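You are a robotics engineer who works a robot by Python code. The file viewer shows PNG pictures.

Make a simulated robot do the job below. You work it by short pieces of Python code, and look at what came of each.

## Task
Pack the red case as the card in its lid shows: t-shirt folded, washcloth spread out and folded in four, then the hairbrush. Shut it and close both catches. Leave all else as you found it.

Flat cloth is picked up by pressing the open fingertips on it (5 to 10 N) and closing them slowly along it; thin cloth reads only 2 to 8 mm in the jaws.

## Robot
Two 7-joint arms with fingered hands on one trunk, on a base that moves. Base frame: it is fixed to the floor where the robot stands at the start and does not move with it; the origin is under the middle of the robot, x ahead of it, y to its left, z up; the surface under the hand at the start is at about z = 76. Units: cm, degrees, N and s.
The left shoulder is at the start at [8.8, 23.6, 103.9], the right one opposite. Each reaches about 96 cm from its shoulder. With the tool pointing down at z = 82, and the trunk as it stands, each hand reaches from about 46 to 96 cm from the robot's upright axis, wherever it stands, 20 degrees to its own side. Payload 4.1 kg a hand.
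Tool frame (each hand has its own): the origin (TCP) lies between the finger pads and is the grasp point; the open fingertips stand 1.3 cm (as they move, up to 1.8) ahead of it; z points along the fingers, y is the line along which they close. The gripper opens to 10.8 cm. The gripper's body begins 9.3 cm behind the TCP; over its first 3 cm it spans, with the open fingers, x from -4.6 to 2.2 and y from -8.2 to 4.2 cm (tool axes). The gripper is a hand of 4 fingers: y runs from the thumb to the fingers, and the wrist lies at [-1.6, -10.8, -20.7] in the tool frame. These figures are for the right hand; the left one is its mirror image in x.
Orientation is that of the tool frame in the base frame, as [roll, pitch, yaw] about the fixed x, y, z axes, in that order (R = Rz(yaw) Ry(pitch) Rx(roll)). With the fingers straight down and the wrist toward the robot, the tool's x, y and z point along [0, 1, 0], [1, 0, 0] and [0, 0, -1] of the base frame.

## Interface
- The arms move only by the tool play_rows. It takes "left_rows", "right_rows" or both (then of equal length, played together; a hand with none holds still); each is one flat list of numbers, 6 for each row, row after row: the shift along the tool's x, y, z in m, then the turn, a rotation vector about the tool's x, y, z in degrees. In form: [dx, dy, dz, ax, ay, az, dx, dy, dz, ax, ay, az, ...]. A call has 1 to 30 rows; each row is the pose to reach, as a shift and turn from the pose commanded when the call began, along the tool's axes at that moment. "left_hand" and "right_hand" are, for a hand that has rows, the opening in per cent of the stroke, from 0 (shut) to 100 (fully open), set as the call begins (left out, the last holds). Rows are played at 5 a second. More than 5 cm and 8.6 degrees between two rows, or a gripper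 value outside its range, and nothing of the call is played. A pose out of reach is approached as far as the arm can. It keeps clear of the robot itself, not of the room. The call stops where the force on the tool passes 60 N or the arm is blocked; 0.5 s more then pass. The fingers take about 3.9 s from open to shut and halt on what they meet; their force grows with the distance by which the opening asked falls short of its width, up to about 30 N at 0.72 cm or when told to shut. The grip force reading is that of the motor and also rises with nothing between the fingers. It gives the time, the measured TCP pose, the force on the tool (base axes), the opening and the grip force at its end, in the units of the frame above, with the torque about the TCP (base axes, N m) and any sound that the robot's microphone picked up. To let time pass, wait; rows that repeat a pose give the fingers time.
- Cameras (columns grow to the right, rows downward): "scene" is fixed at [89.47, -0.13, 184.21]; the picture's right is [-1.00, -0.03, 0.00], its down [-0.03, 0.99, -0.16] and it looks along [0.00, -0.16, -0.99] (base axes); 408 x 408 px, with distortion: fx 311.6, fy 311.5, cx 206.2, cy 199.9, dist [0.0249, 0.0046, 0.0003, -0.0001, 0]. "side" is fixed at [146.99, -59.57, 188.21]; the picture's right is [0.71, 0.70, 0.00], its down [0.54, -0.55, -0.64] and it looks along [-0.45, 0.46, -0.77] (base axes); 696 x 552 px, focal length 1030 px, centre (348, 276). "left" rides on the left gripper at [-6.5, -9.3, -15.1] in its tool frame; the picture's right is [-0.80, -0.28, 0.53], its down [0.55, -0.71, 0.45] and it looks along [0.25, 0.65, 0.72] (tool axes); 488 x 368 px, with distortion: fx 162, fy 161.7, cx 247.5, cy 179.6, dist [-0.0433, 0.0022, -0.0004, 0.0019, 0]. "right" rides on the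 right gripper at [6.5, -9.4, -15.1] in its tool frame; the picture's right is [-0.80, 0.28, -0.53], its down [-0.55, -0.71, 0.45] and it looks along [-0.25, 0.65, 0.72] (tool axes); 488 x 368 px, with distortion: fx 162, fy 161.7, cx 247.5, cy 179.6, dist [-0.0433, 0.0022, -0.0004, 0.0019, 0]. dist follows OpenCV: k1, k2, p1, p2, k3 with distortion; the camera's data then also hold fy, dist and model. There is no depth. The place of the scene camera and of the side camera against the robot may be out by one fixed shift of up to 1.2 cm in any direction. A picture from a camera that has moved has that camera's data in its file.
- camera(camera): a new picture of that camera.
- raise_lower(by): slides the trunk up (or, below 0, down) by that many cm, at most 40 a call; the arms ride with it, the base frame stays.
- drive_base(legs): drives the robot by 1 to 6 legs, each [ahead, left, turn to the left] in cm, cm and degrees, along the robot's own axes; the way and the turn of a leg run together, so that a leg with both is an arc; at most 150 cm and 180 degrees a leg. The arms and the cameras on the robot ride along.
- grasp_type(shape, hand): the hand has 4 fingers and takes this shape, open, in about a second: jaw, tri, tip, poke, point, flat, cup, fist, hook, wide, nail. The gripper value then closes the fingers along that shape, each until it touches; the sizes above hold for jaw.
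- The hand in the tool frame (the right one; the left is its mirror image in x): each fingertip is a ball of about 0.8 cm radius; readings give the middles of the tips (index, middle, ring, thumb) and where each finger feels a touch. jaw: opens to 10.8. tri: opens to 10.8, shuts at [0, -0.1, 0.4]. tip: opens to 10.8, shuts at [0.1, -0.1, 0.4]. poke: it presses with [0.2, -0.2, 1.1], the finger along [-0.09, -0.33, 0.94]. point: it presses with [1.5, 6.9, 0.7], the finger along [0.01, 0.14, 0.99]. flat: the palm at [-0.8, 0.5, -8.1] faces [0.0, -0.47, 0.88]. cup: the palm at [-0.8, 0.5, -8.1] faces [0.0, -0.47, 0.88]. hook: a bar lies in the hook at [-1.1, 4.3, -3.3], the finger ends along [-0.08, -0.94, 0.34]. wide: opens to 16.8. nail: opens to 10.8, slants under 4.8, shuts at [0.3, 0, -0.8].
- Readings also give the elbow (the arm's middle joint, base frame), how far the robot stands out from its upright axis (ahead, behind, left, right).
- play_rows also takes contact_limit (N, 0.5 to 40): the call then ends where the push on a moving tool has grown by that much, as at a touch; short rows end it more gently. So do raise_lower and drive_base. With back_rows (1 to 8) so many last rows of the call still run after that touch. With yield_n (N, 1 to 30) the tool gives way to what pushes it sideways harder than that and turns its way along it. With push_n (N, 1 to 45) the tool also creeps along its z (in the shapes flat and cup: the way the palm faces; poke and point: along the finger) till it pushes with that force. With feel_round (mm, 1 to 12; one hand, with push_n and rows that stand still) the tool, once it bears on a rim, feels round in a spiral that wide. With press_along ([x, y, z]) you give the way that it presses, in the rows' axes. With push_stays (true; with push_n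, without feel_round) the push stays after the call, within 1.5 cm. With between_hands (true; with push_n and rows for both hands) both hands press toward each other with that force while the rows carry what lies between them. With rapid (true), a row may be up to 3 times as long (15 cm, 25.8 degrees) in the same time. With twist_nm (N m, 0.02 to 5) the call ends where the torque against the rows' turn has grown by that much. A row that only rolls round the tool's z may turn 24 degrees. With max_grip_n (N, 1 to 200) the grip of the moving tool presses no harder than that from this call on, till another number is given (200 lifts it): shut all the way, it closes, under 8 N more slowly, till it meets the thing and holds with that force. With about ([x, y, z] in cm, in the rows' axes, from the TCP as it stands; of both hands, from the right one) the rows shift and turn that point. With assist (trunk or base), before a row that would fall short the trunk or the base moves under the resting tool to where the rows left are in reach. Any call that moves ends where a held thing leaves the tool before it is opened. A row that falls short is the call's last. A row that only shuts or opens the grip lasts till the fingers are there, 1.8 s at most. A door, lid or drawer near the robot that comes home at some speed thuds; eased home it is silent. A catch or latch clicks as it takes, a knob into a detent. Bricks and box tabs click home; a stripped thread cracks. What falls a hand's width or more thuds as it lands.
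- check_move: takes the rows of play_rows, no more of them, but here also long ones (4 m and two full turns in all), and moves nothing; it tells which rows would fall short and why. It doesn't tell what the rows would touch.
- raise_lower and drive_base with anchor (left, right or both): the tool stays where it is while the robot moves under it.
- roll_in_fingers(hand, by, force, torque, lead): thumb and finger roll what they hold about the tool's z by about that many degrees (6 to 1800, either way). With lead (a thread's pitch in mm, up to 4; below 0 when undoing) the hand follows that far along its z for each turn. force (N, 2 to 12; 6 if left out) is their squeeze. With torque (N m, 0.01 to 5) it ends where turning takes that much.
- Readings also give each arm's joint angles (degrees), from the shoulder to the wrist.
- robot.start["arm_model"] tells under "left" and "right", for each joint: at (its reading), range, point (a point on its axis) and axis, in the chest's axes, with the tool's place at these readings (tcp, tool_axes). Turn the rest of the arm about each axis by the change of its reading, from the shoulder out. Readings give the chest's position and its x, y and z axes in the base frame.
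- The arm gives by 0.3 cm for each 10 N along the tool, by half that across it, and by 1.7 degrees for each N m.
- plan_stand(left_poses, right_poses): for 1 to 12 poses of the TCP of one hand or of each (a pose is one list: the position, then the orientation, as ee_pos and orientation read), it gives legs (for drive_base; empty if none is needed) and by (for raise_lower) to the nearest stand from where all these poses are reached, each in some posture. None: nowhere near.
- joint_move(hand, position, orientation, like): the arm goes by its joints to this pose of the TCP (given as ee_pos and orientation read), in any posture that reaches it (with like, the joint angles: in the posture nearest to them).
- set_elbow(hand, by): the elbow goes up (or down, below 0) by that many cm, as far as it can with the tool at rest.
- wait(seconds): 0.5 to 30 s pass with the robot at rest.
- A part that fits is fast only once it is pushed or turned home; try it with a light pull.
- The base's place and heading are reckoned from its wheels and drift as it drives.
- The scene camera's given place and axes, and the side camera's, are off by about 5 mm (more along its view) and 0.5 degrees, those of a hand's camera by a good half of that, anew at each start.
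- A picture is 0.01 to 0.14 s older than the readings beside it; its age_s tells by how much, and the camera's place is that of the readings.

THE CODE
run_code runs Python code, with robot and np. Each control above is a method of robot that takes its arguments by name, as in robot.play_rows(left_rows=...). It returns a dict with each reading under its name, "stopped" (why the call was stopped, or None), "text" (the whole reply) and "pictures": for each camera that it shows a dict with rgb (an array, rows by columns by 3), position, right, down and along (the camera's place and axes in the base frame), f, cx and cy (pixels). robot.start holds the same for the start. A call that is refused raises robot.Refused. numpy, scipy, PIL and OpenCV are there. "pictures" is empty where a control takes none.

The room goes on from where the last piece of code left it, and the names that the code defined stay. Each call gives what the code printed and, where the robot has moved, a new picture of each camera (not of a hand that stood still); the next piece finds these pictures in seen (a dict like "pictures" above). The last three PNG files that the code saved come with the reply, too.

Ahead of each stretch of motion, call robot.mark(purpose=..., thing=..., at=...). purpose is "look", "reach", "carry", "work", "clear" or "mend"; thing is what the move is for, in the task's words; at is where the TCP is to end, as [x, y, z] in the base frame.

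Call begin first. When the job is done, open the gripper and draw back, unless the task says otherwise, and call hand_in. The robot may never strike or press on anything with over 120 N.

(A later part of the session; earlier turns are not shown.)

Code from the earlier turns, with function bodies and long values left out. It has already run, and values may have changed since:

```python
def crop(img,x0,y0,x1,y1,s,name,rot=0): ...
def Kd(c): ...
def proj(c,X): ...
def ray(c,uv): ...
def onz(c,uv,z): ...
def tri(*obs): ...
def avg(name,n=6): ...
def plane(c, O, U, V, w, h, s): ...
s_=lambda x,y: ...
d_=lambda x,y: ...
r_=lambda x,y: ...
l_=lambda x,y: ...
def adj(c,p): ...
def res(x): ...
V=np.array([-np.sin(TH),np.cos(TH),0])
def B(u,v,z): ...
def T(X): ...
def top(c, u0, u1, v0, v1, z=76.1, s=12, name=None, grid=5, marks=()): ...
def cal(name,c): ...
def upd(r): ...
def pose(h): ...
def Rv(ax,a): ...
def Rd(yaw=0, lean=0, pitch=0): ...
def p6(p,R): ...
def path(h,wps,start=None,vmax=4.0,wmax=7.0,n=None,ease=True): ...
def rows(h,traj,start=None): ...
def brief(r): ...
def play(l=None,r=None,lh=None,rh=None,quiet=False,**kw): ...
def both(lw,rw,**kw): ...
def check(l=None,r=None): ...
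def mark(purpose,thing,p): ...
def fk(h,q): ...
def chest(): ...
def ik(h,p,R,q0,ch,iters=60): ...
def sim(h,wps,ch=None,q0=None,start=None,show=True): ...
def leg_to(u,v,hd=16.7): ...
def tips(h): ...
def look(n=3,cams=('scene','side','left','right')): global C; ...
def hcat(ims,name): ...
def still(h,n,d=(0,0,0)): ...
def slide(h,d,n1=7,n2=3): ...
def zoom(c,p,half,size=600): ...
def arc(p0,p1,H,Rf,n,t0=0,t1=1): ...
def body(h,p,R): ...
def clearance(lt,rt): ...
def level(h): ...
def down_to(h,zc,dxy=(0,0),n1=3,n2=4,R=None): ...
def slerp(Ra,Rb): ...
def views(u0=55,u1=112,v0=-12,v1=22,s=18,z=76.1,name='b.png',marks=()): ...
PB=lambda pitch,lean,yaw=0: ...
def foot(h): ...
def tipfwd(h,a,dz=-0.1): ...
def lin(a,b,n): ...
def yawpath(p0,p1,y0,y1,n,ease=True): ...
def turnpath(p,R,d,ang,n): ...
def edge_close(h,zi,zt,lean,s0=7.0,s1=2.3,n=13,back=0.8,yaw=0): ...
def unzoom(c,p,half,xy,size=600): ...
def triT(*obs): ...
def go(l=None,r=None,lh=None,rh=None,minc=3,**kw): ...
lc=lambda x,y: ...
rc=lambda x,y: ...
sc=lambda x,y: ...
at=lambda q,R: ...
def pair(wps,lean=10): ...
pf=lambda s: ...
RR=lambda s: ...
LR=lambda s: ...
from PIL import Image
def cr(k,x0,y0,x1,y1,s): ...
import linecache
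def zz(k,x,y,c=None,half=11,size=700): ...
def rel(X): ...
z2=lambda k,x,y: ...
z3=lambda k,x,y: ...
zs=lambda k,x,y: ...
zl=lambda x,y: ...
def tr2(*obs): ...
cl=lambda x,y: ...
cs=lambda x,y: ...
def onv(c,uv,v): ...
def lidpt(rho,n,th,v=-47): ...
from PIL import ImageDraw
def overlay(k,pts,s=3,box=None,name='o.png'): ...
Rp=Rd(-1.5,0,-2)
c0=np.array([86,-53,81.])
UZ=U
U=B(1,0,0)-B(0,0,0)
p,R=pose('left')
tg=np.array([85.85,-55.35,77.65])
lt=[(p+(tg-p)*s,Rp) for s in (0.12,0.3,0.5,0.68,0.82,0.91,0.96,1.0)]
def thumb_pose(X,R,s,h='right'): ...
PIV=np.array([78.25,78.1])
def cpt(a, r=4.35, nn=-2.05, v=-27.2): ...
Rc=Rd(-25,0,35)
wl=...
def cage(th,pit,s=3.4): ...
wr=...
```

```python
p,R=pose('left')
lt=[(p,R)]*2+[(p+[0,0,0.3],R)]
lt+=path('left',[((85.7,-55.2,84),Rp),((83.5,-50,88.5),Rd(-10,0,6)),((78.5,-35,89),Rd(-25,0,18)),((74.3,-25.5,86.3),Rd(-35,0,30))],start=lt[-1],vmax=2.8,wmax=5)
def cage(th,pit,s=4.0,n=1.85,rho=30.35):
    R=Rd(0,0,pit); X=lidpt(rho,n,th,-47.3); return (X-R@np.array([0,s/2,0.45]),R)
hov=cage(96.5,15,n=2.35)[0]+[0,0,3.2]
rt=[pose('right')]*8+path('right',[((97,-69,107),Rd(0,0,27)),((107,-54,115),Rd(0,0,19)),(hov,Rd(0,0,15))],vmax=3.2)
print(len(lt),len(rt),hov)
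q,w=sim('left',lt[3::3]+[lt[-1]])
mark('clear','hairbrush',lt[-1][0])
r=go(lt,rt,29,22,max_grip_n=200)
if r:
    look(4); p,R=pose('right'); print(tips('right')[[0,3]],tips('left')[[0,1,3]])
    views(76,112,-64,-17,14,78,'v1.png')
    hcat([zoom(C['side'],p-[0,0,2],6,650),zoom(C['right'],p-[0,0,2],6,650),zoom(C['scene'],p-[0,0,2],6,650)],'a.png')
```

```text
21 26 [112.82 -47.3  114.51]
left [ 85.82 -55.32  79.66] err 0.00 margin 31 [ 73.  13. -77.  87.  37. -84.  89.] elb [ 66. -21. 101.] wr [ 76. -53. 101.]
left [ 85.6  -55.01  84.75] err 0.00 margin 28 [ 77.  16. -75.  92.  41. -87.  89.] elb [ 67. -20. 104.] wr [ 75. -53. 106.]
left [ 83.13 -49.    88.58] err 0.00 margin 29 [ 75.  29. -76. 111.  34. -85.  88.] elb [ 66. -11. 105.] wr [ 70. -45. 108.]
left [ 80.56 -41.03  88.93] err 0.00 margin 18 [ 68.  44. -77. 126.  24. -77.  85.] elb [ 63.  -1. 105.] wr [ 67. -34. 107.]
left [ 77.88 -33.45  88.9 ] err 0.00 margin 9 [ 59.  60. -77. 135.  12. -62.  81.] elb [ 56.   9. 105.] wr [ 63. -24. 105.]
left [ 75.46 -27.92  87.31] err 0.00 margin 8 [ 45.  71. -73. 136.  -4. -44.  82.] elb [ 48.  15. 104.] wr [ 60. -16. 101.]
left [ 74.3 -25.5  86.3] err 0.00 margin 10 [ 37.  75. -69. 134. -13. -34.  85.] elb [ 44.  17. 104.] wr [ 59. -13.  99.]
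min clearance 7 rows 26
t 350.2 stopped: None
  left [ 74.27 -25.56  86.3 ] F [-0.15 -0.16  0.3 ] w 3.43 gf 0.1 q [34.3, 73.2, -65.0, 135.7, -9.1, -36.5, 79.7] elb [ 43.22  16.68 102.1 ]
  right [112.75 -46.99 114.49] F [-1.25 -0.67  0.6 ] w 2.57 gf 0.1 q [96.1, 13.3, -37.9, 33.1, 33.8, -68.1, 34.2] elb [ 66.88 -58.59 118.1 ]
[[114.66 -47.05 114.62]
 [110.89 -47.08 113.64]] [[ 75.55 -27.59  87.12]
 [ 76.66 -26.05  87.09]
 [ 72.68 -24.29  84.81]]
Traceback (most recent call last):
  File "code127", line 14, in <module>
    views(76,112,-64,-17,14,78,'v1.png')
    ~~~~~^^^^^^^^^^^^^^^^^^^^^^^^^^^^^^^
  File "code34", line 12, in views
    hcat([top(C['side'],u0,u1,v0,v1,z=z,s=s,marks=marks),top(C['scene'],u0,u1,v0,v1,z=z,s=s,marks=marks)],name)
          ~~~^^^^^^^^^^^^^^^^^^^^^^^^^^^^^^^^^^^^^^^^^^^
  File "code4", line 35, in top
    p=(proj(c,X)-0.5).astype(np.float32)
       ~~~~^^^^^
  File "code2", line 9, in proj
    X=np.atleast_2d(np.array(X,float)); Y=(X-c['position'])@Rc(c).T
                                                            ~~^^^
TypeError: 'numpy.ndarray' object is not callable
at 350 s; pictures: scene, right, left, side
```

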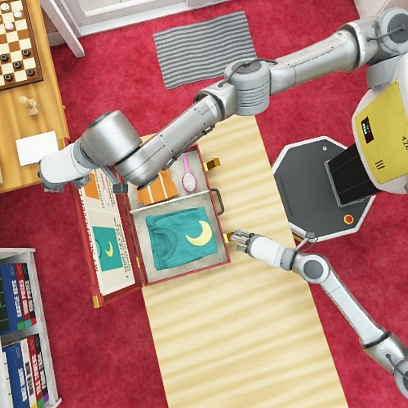

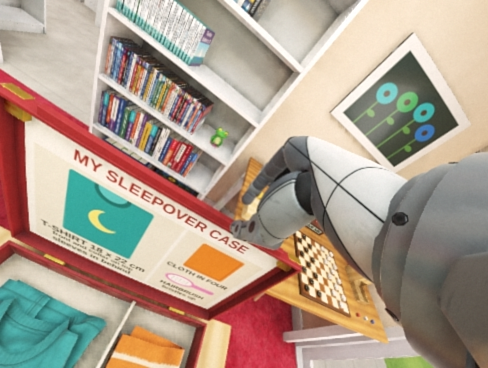

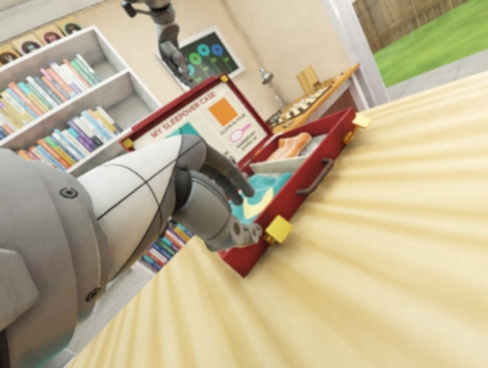

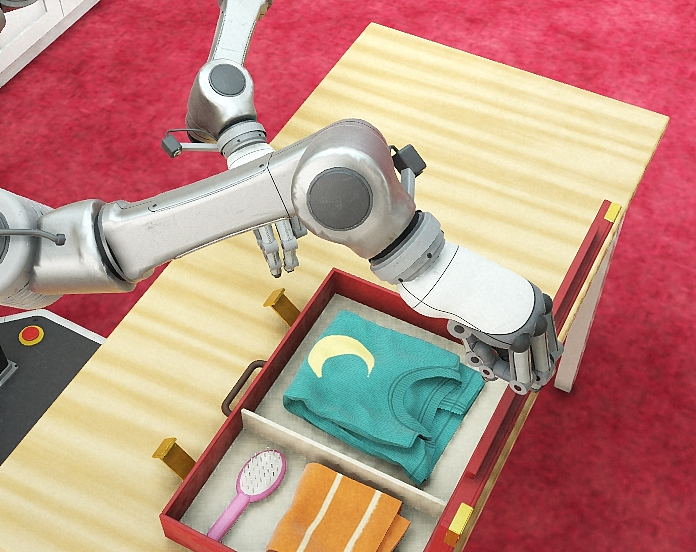

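```python
import re
src2=''.join(linecache.cache['code2'][2]); m=re.search(r'^def Rc.*$',src2,re.M); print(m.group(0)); exec(m.group(0))
p,R=pose('right')
views(76,112,-64,-17,14,78,'v1.png')
def ov(k,c,half,pts,size=650):
    im=zoom(C[k],c,half,size); d=ImageDraw.Draw(im); uv0=proj(C[k],B(*c))[0]; hp=half*C[k]['f']/np.linalg.norm(B(*c)-C[k]['position'])
    for X in pts:
        uv=(proj(C[k],B(*X))[0]-uv0+hp)*size/(2*hp); d.ellipse([uv[0]-3,uv[1]-3,uv[0]+3,uv[1]+3],outline=(0,255,255))
    return im
LP=[lidpt(30.4,n,96.5,v) for v in (-55.8,-52,-47,-42,-38,-24.2) for n in (0.15,1.0)]+[lidpt(28.9,0,96.5,v) for v in (-52,-47,-42,-38)]+list(tips('right')[[0,3]])
hcat([ov('side',p-[0,0,2],7,LP),ov('right',p-[0,-2,2],8,LP),ov('left',p-[0,0,2],8,LP)],'a.png')
```

```text
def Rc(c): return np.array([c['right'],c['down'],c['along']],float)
at 350 s; pictures: v1.png, a.png
```

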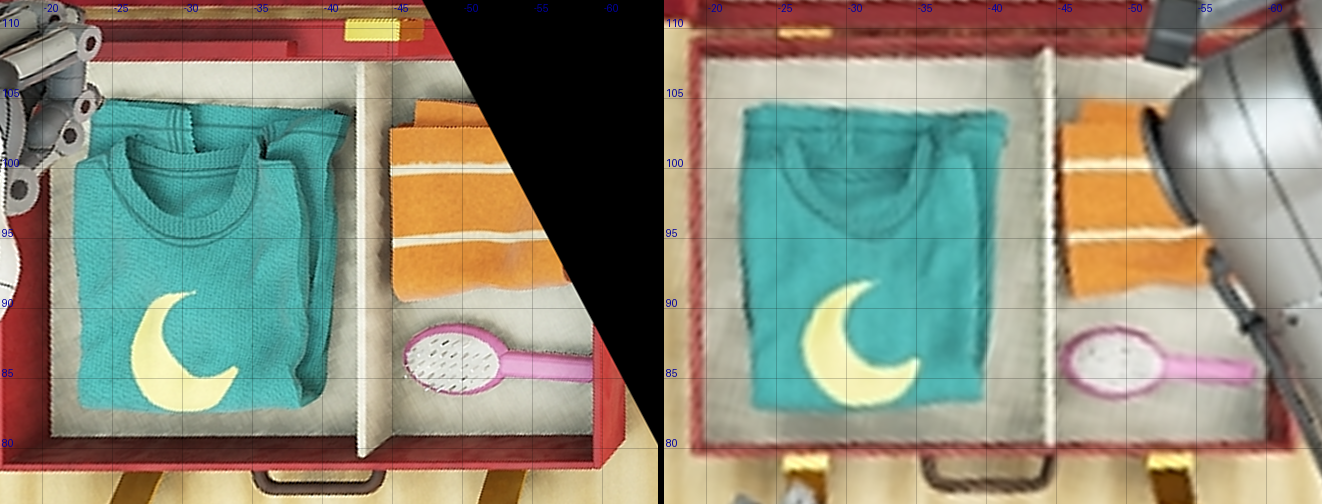

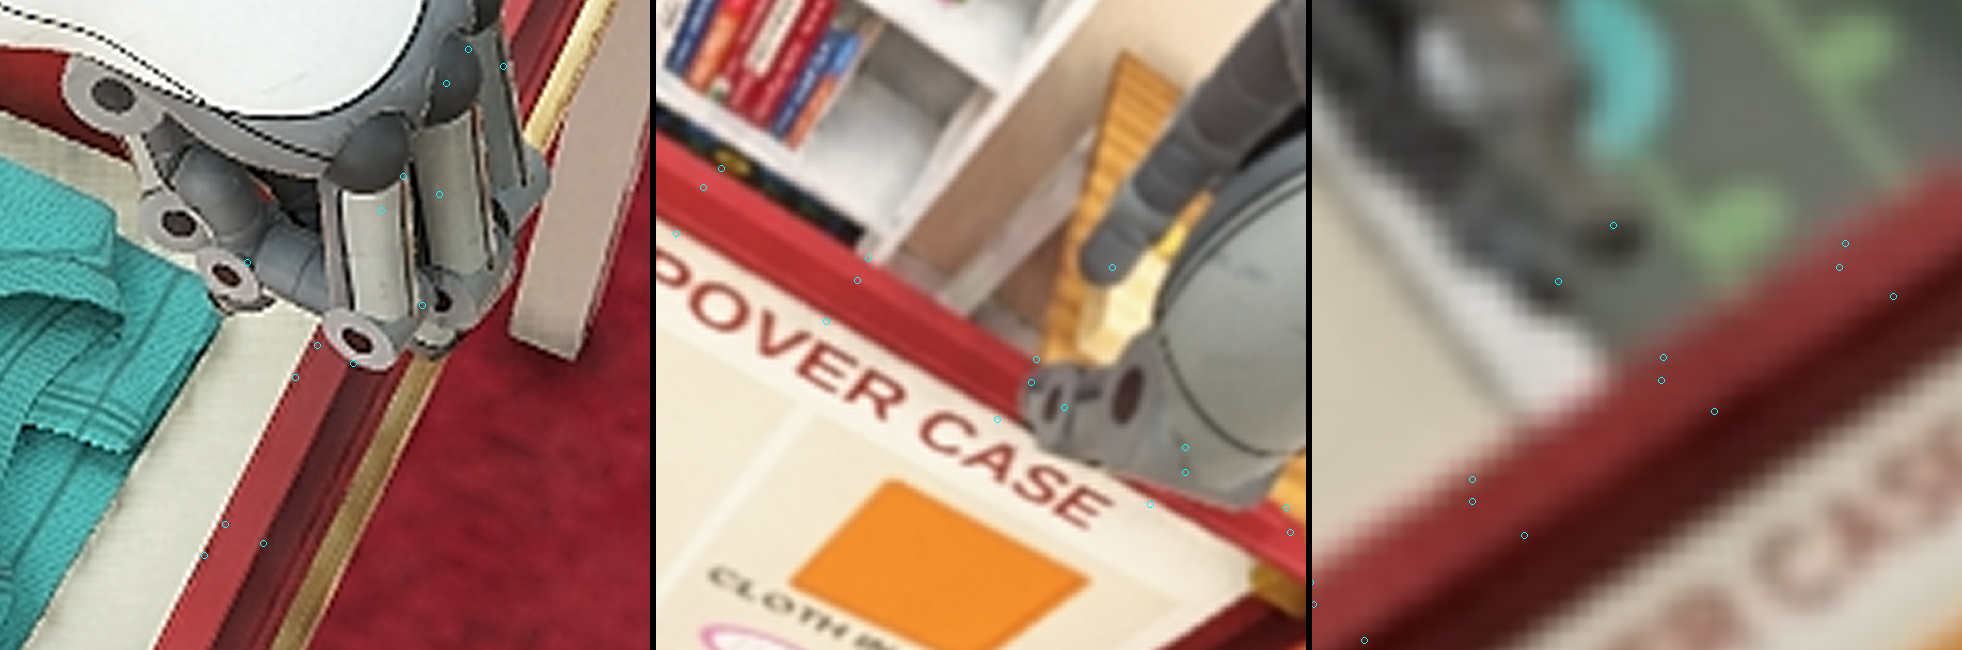

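```python
p,R=pose('right')
w0=cage(96.5,15,n=2.35,rho=30.42)
rt=path('right',[w0],n=4)
ths=[95,93,90.5,87.5,84.5,81,77.5,74,70.5,67.5,65.5]
rt+=[cage(th,max(15,99-th),n=1.95,rho=30.42) for th in ths]
mark('work','lid of the red case',rt[-1][0])
r=go(None,rt)
if r:
    print([l for l in r['text'].split('\n') if 'sound' in l or 'heard' in l])
    look(3); p,R=pose('right'); print(tips('right')[[0,3]])
    hcat([ov('side',p,7,tips('right')[[0,3]]),ov('right',p,6,tips('right')[[0,3]]),ov('left',p,8,tips('right')[[0,3]])],'a.png')
```

```text
min clearance 23 rows 15
t 354.3 stopped: None
  left [ 74.2  -25.51  86.32] F [-0.13  1.29 -0.6 ] w 3.43 gf 0.0 q [34.2, 73.2, -64.9, 135.6, -9.1, -36.4, 79.7] elb [ 43.12  16.71 102.2 ]
  right [ 96.38 -47.35 109.22] F [-1.02  0.41  0.8 ] w 2.59 gf 0.1 q [63.9, 25.1, -39.1, 104.3, 5.7, -89.6, 56.3] elb [ 64.34 -72.64  99.1 ]
   right_touch [None, None, None, [-0.07, -1.24, 0.33]]
[]
[[ 98.28 -47.37 109.97]
 [ 94.79 -47.41 107.78]]
at 354 s; pictures: scene, right, side, a.png
```

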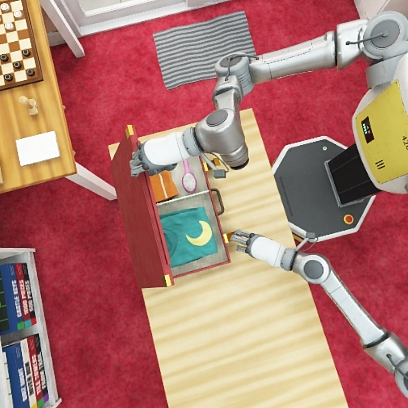

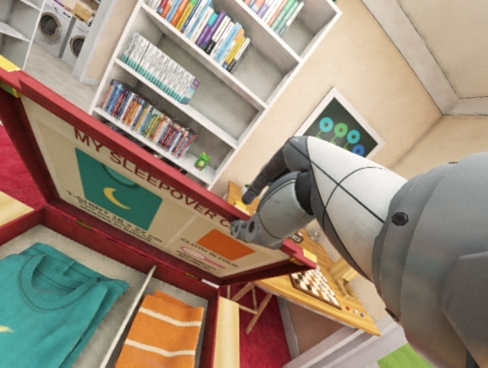

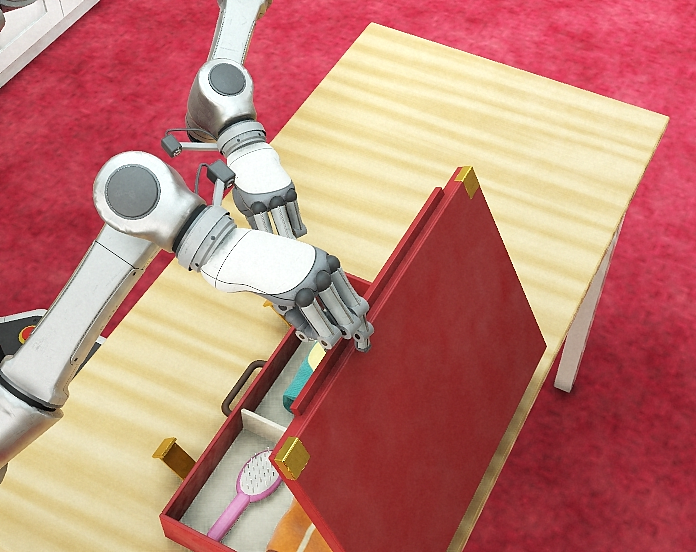

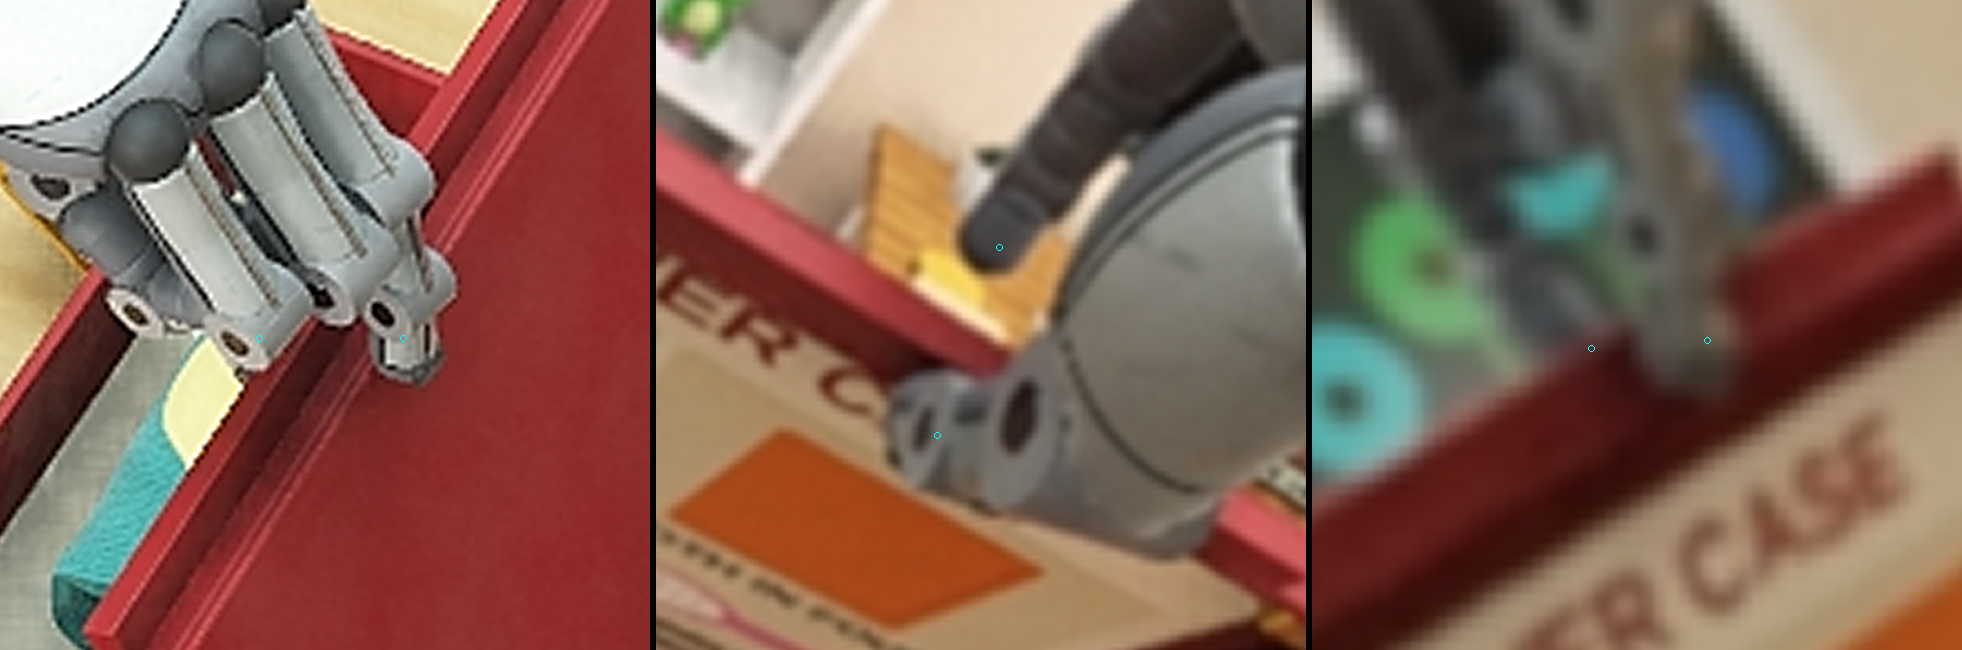

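```python
look(6)
th0=62.7
LP=[lidpt(30.4,n,th0,v) for v in (-55.85,-24.2) for n in (0.15,1.0)]+[lidpt(29.4,n,th0,v) for v in (-61,-19.2) for n in (0,2.1)]+[lidpt(0.5,2.1,th0,-19.2)]
hcat([ov('side',lidpt(30,1,th0,-57),6,LP),ov('side',lidpt(30,1,th0,-22),6,LP),ov('right',lidpt(30,1,th0,-54),8,LP)],'a.png')
```

```text
at 354 s; pictures: a.png
```

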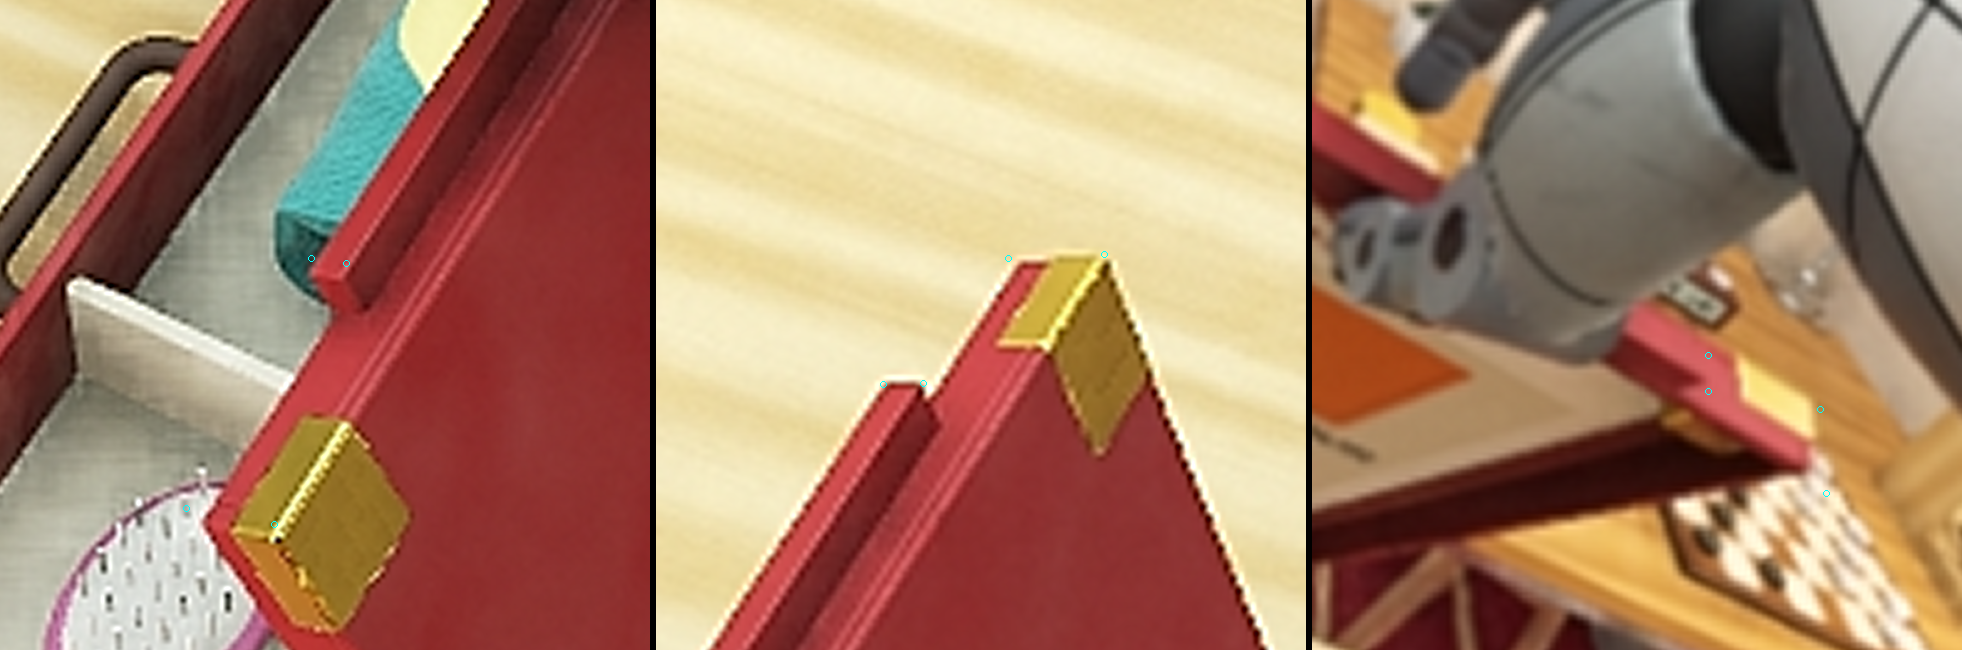

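```python
ths=[61.5,59.5,56.5,53,49,45,41,37,33,29,25,21,17,13.5,10.5,8,6,4.5]
rt=[]
for i,th in enumerate(ths):
    s=min(6.5,4.2+0.55*max(0,i-0.5)); pit=min(44,33.5+1.3*(i+1))
    rt.append(thumb_pose(lidpt(29.78,-0.65,th,-47.3),Rd(0,0,pit),s))
for u,z in ((79.25,82.6),(79.05,82.1),(78.85,81.65),(78.75,81.25),(78.72,80.9),(78.65,80.6),(78.5,80.4)):
    rt.append(thumb_pose((u,-47.3,z),Rd(0,0,44),6.5))
mark('work','lid of the red case',rt[-1][0])
r=go(None,rt,None,45)
if r:
    print(r['text'].split('chest axes')[1])
    look(3); p,R=pose('right'); print(tips('right')[[0,3]])
    hcat([ov('side',p,8,tips('right')[[0,3]]),ov('right',p,7,tips('right')[[0,3]]),ov('left',p,12,tips('right')[[0,3]])],'a.png')
```

```text
min clearance 12 rows 25
t 359.7 stopped: None
  left [ 74.12 -25.55  86.35] F [-1.68  1.02  1.2 ] w 3.43 gf 0.0 q [34.3, 73.1, -65.0, 135.3, -9.0, -36.1, 79.7] elb [ 43.22  16.68 102.1 ]
  right [ 80.55 -47.22  83.83] F [-1.02 -5.12 21.7 ] w 4.48 gf 0.0 q [29.2, 27.9, -62.7, 116.4, -40.2, -78.8, 77.9] elb [ 47.96 -79.22  81.4 ]
   right_touch [None, None, None, [0.27, -2.21, 1.11]]
: [[0.9593, 0.2823, -0.001], [-0.2823, 0.9593, -0.0007], [0.0008, 0.0009, 1.0]]
stops so far: 1
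[[ 83.05 -47.24  85.77]
 [ 79.15 -47.28  82.33]]
at 360 s; pictures: scene, right, side, a.png
```

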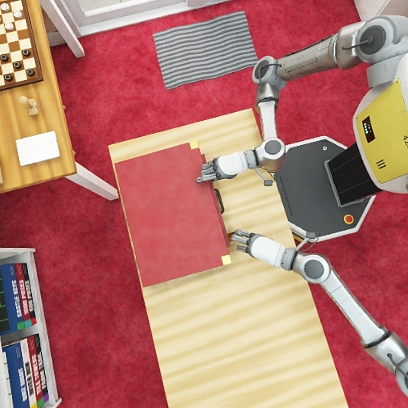

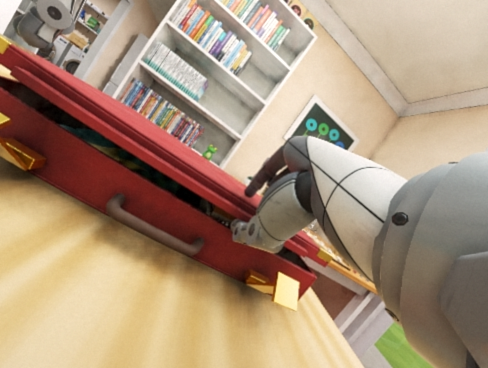

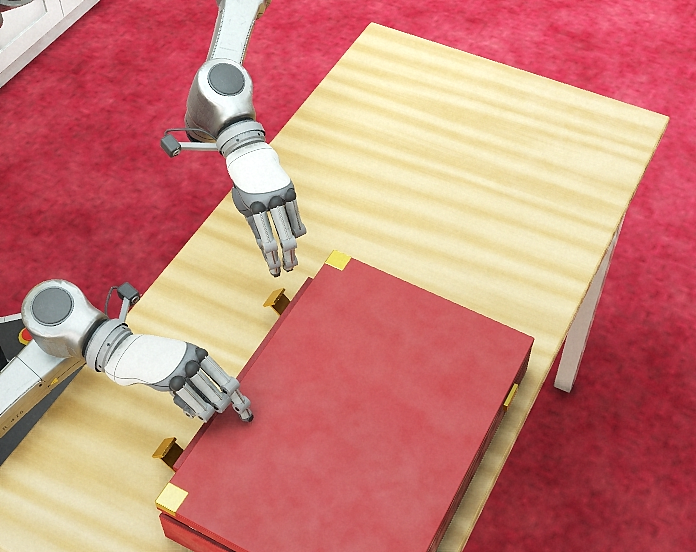

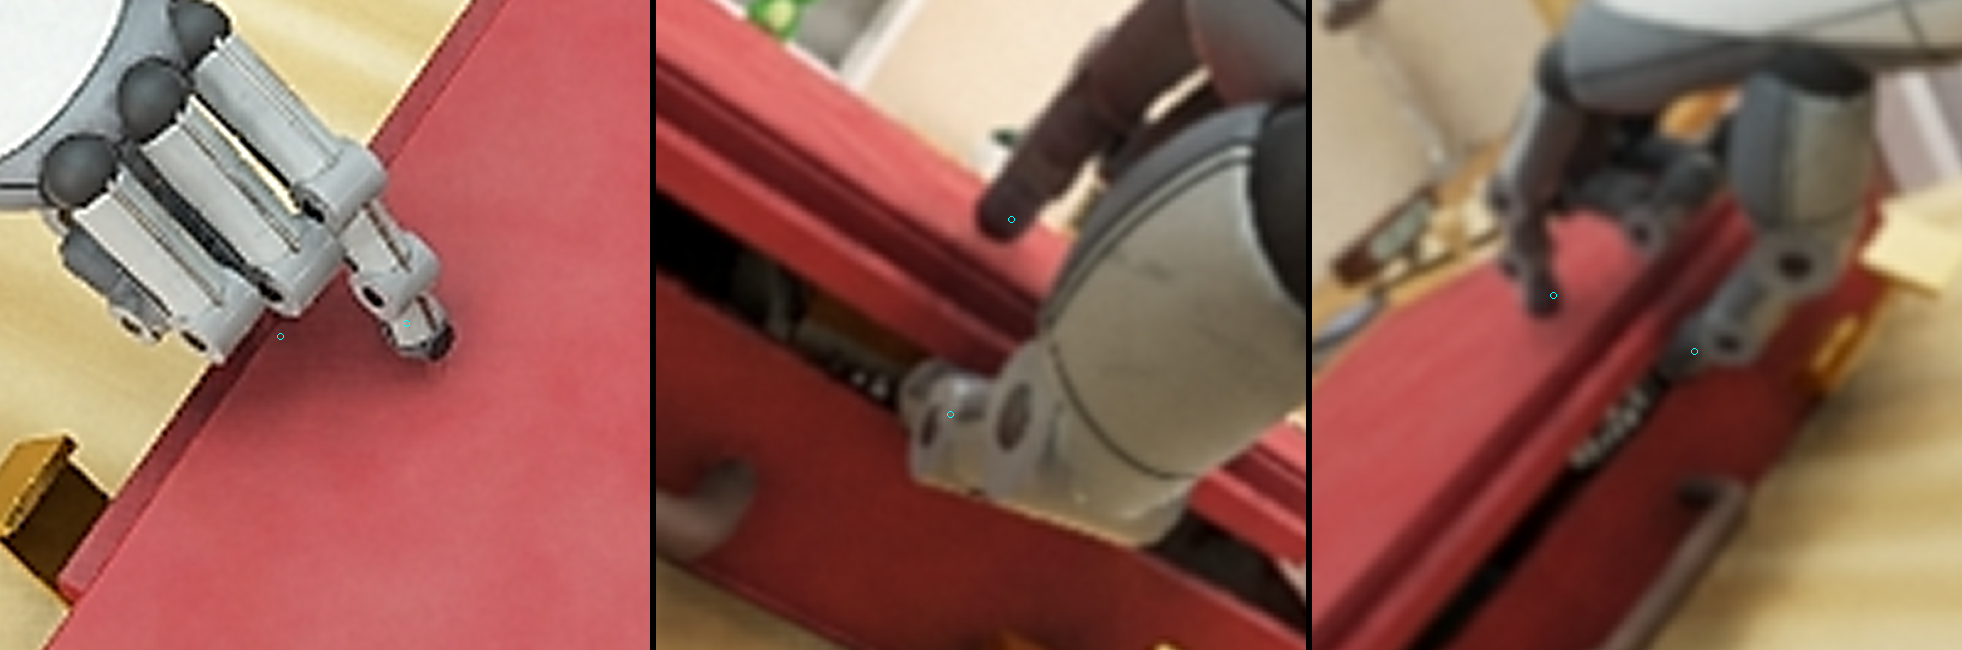

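```python
cmd=rt[-1]; R44=Rd(0,0,44)
tr=[thumb_pose((u,-47.3,z),R44,6.5) for u,z in ((78.45,81.3),(78.45,82.0),(78.5,82.15),(78.55,81.9),(78.55,81.55),(78.55,81.2),(78.55,80.9),(78.5,80.6),(78.4,80.35))]
mark('mend','lid of the red case',tr[-1][0])
r=upd(robot.play_rows(right_rows=rows('right',tr,start=cmd))); brief(r); cmd=tr[-1]
print(r['text'].split('chest axes')[1]); print(cmd[0])
look(3); p,R=pose('right'); print(tips('right')[[0,3]])
hcat([ov('side',p,8,tips('right')[[0,3]]),ov('right',p,7,tips('right')[[0,3]]),ov('left',p,12,tips('right')[[0,3]])],'a.png')
```

```text
t 362.0 stopped: None
  left [ 74.22 -25.51  86.32] F [-2.43 -0.11 -1.6 ] w 3.43 gf 0.1 q [34.3, 73.2, -65.0, 135.5, -9.0, -36.3, 79.7] elb [ 43.22  16.68 102.2 ]
  right [ 80.57 -47.1   82.87] F [-0.13  0.25 -1.4 ] w 4.67 gf 0.1 q [28.9, 27.9, -63.4, 115.6, -40.8, -78.5, 78.7] elb [ 47.67 -79.14  81.21]
   heard thud
: [[0.9593, 0.2824, -0.0032], [-0.2824, 0.9593, -0.001], [0.0028, 0.0018, 1.0]]
heard: thud
stops so far: 1
[ 80.51 -47.05  82.85]
[[ 83.08 -47.12  84.79]
 [ 78.67 -47.34  80.59]]
at 362 s; pictures: scene, right, side, a.png
```

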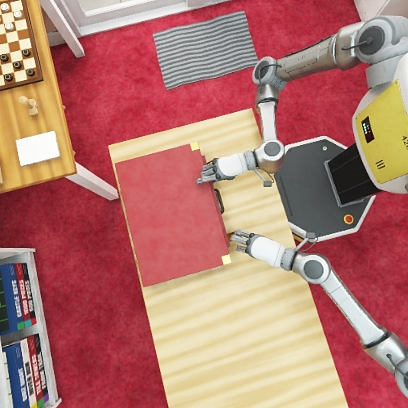

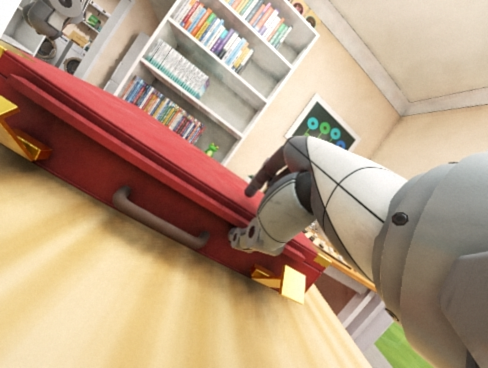

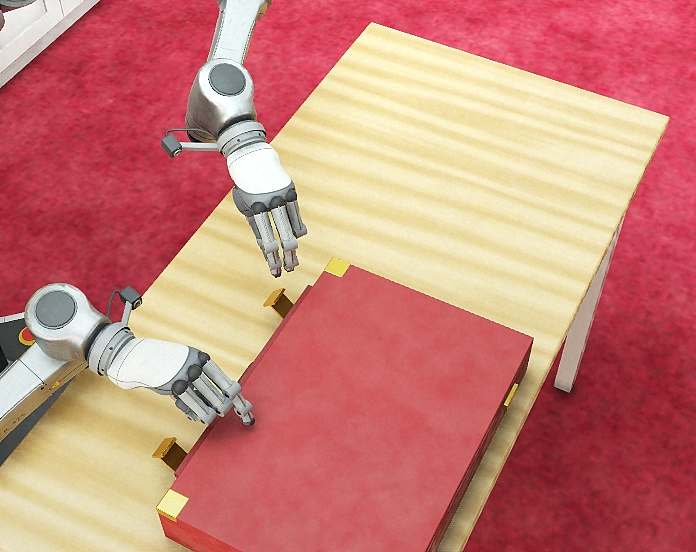

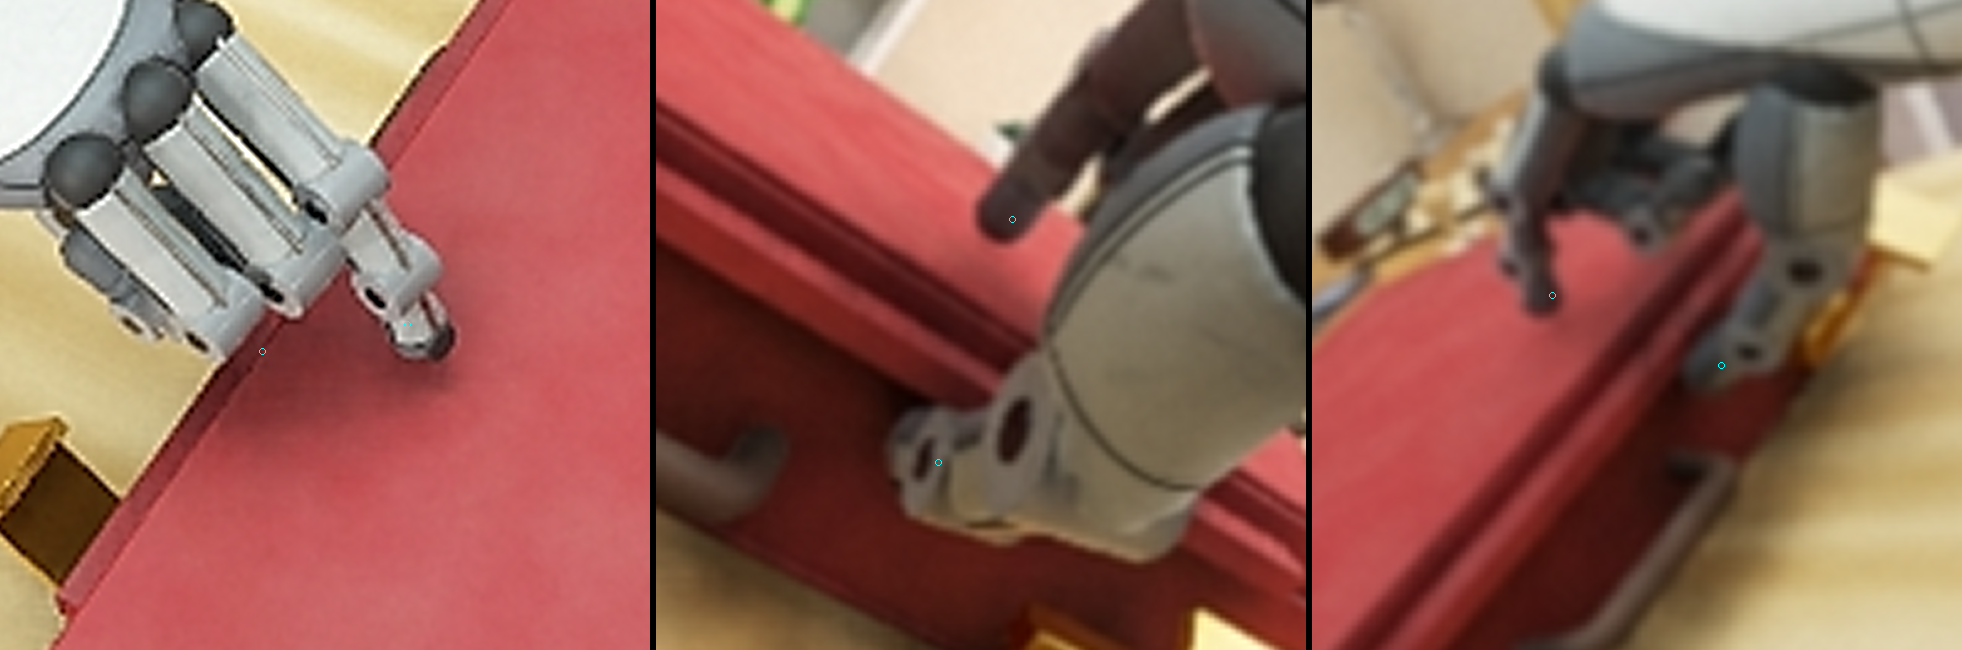

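```python
look(8)
def lev(r_,n_,a,v):
    a=np.radians(a); return np.array([PIV[0]-r_*np.sin(a)+n_*np.cos(a),v,PIV[1]+r_*np.cos(a)+n_*np.sin(a)])
TL=[(75.75,-28.7,81.77),(73.97,-28.7,80.08),(75.75,-25.75,81.77),(73.97,-25.75,80.08),(78.25,-28.6,78.1),(78.25,-25.7,78.1)]
TR=[(76.05,-54.6,81.77),(74.25,-54.6,80.08),(76.05,-51.7,81.77),(74.25,-51.7,80.08),(78.5,-54.6,78.1),(78.5,-51.7,78.1)]
hcat([ov('left',(76,-27,80),6,TL),ov('right',(76,-29,80),8,TL),ov('side',(76,-27,80),6,TL)],'a.png')
hcat([ov('right',(76,-53,80),6,TR),ov('left',(76,-53,80),7,TR),ov('side',(77,-55,80),7,TR)],'b.png')
Image.fromarray(C['right']['rgb']).crop((0,30,340,330)).resize((1360,1200),Image.BICUBIC).save('c.png')
```

```text
at 362 s; pictures: a.png, b.png, c.png
```

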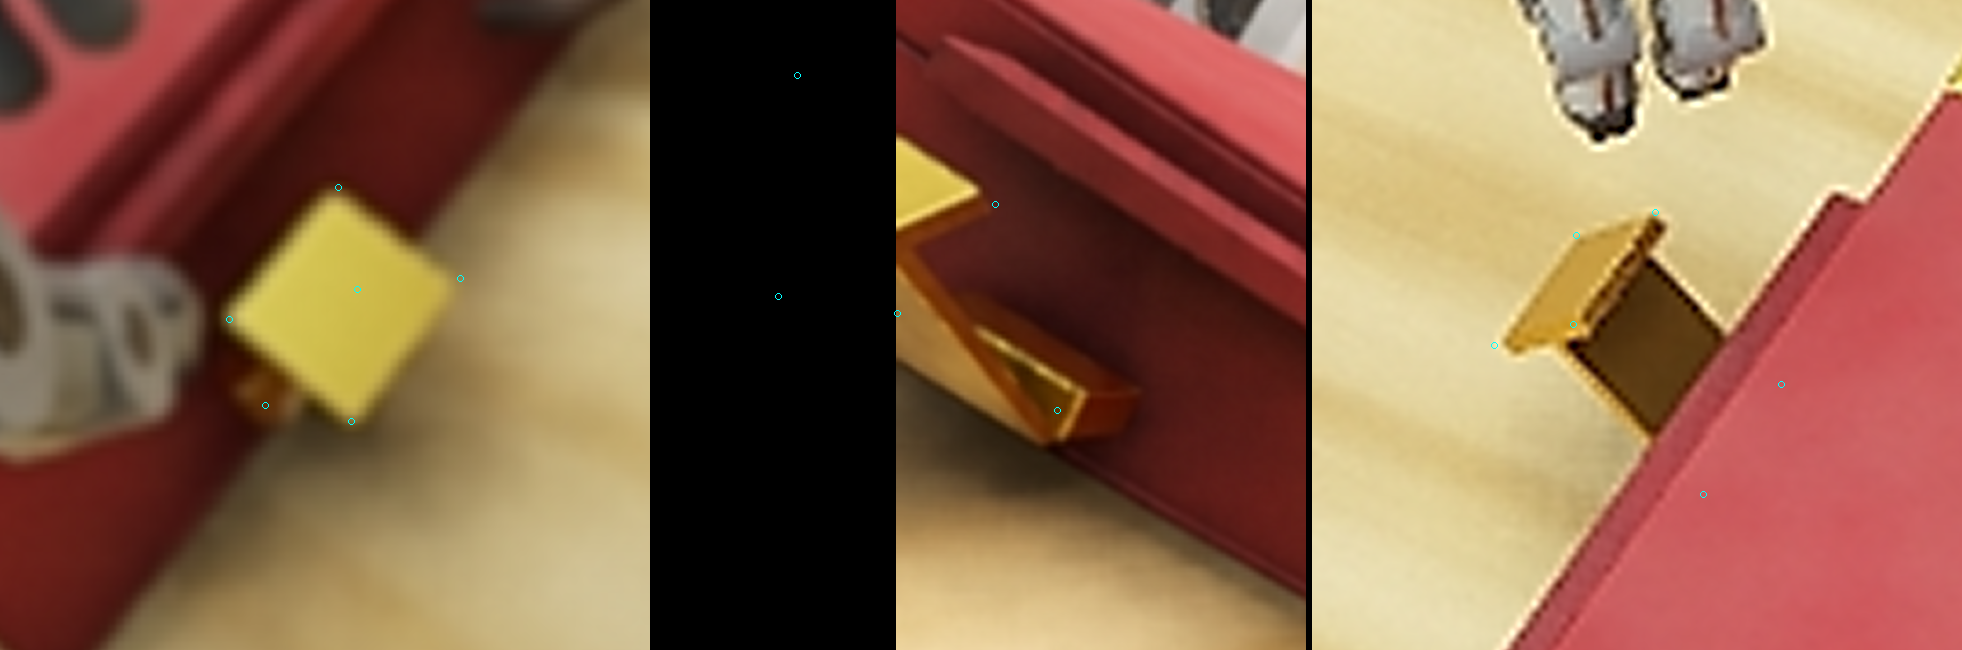

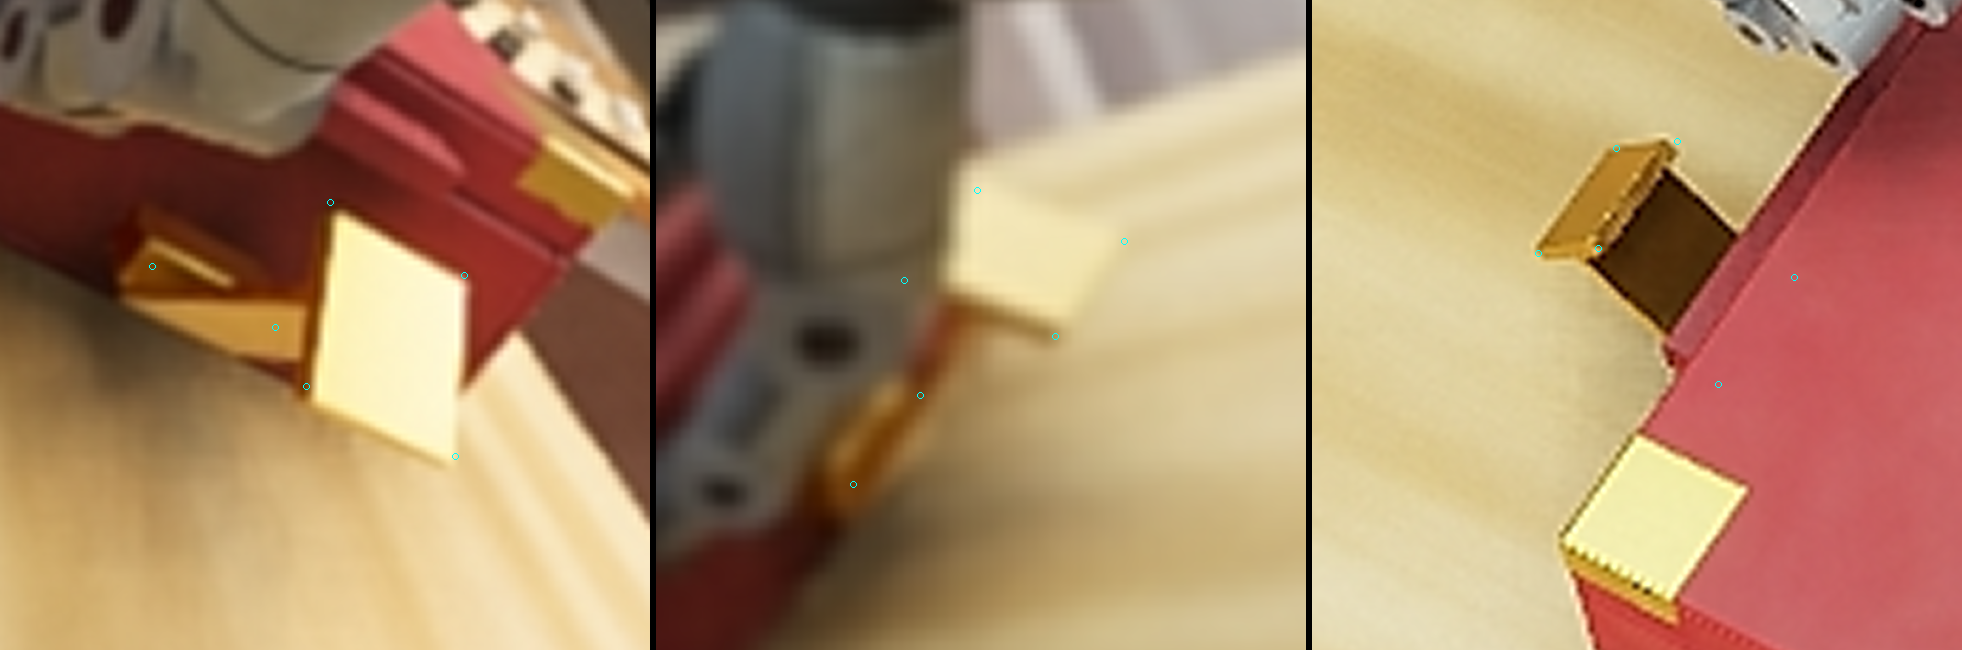

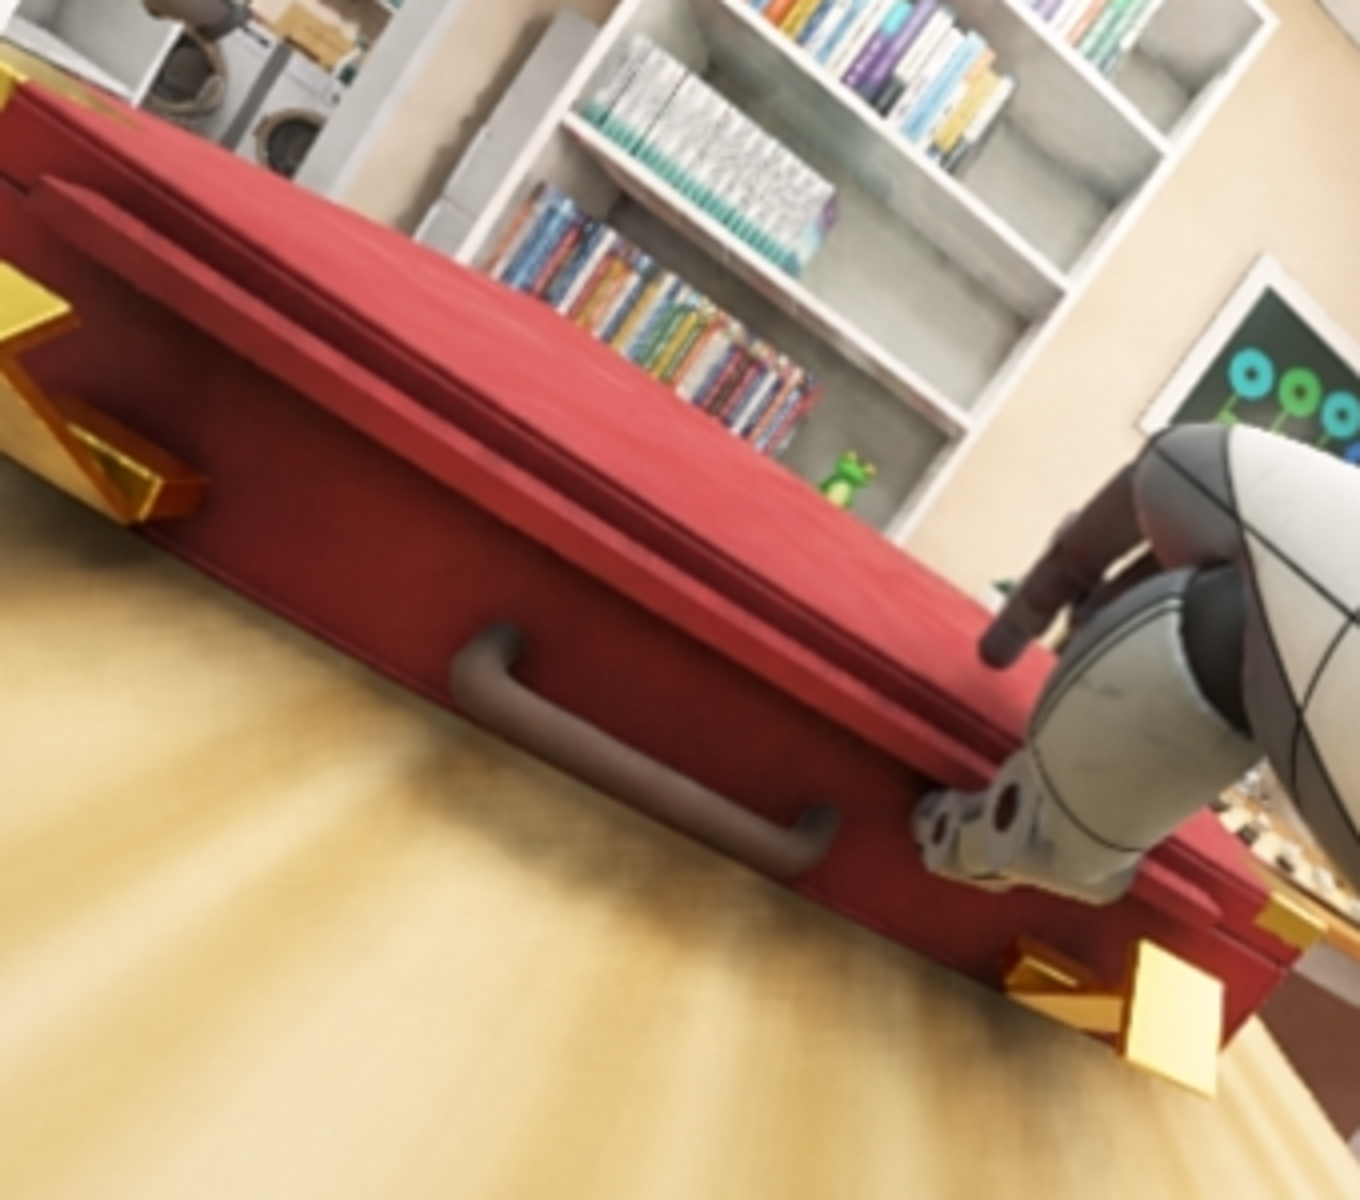

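```python
cA=(76,-29,80); cB=(76,-53,80)
for nm,xy,v in (('lever base',(1047-656,440),-28.65),('block top front',(1083-656,395),-28.75),('block top back',(1138-656,390),-28.75),('block bottom back',(1125-656,425),-28.75),('T inner tip top',(980-656,187),-28.7),('T/lever junction',(900-656,255),-28.7),('lip top front left',(948-656,38),-24.2),('lip bottom front left',(927-656,75),-24.2)):
    print(nm,onv(*UZ('right',cA,8,*xy,650),v))
for nm,xy,v in (('lever base',(122,295),-51.7),('block top front',(150,243),-51.6),('T inner tip top',(335,210),-51.7),('T outer tip top',(312,402),-51.7),('T outer tip far',(452,467),-54.6),('lip top front right',(468,172),-55.85),('lip bottom front right',(452,190),-55.85)):
    print(nm,onv(*UZ('right',cB,6,*xy,650),v))
print(tr2(UZ('right',cB,6,452,467,650),UZ('side',(77,-55,80),7,1535-1312,250,650),UZ('left',cB,7,1125-656,232,650)))
print(tr2(UZ('right',cA,8,980-656,187,650),UZ('side',(76,-27,80),6,1578-1312,328,650),UZ('left',(76,-27,80),6,335,188,650)))
```

```text
lever base [ 78.27 -28.65  77.51]
block top front [ 78.37 -28.75  78.53]
block top back [ 79.36 -28.75  78.61]
block bottom back [ 79.48 -28.75  77.81]
T inner tip top [ 75.47 -28.7   81.98]
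T/lever junction [ 74.97 -28.7   80.82]
lip top front left [ 78.54 -24.2   82.52]
lip bottom front left [ 78.52 -24.2   81.8 ]
lever base [ 78.68 -51.7   77.24]
block top front [ 78.82 -51.6   78.29]
T inner tip top [ 75.88 -51.7   81.77]
T outer tip top [ 74.02 -51.7   80.06]
T outer tip far [ 74.19 -54.6   79.95]
lip top front right [ 78.52 -55.85  82.48]
lip bottom front right [ 78.55 -55.85  82.02]
(array([ 74.16, -54.57,  80.12]), array([0.1, 0. , 0.1]))
(array([ 75.76, -28.61,  81.81]), array([0.2, 0.2, 0. ]))
at 362 s; pictures: none, as the robot has not moved
```

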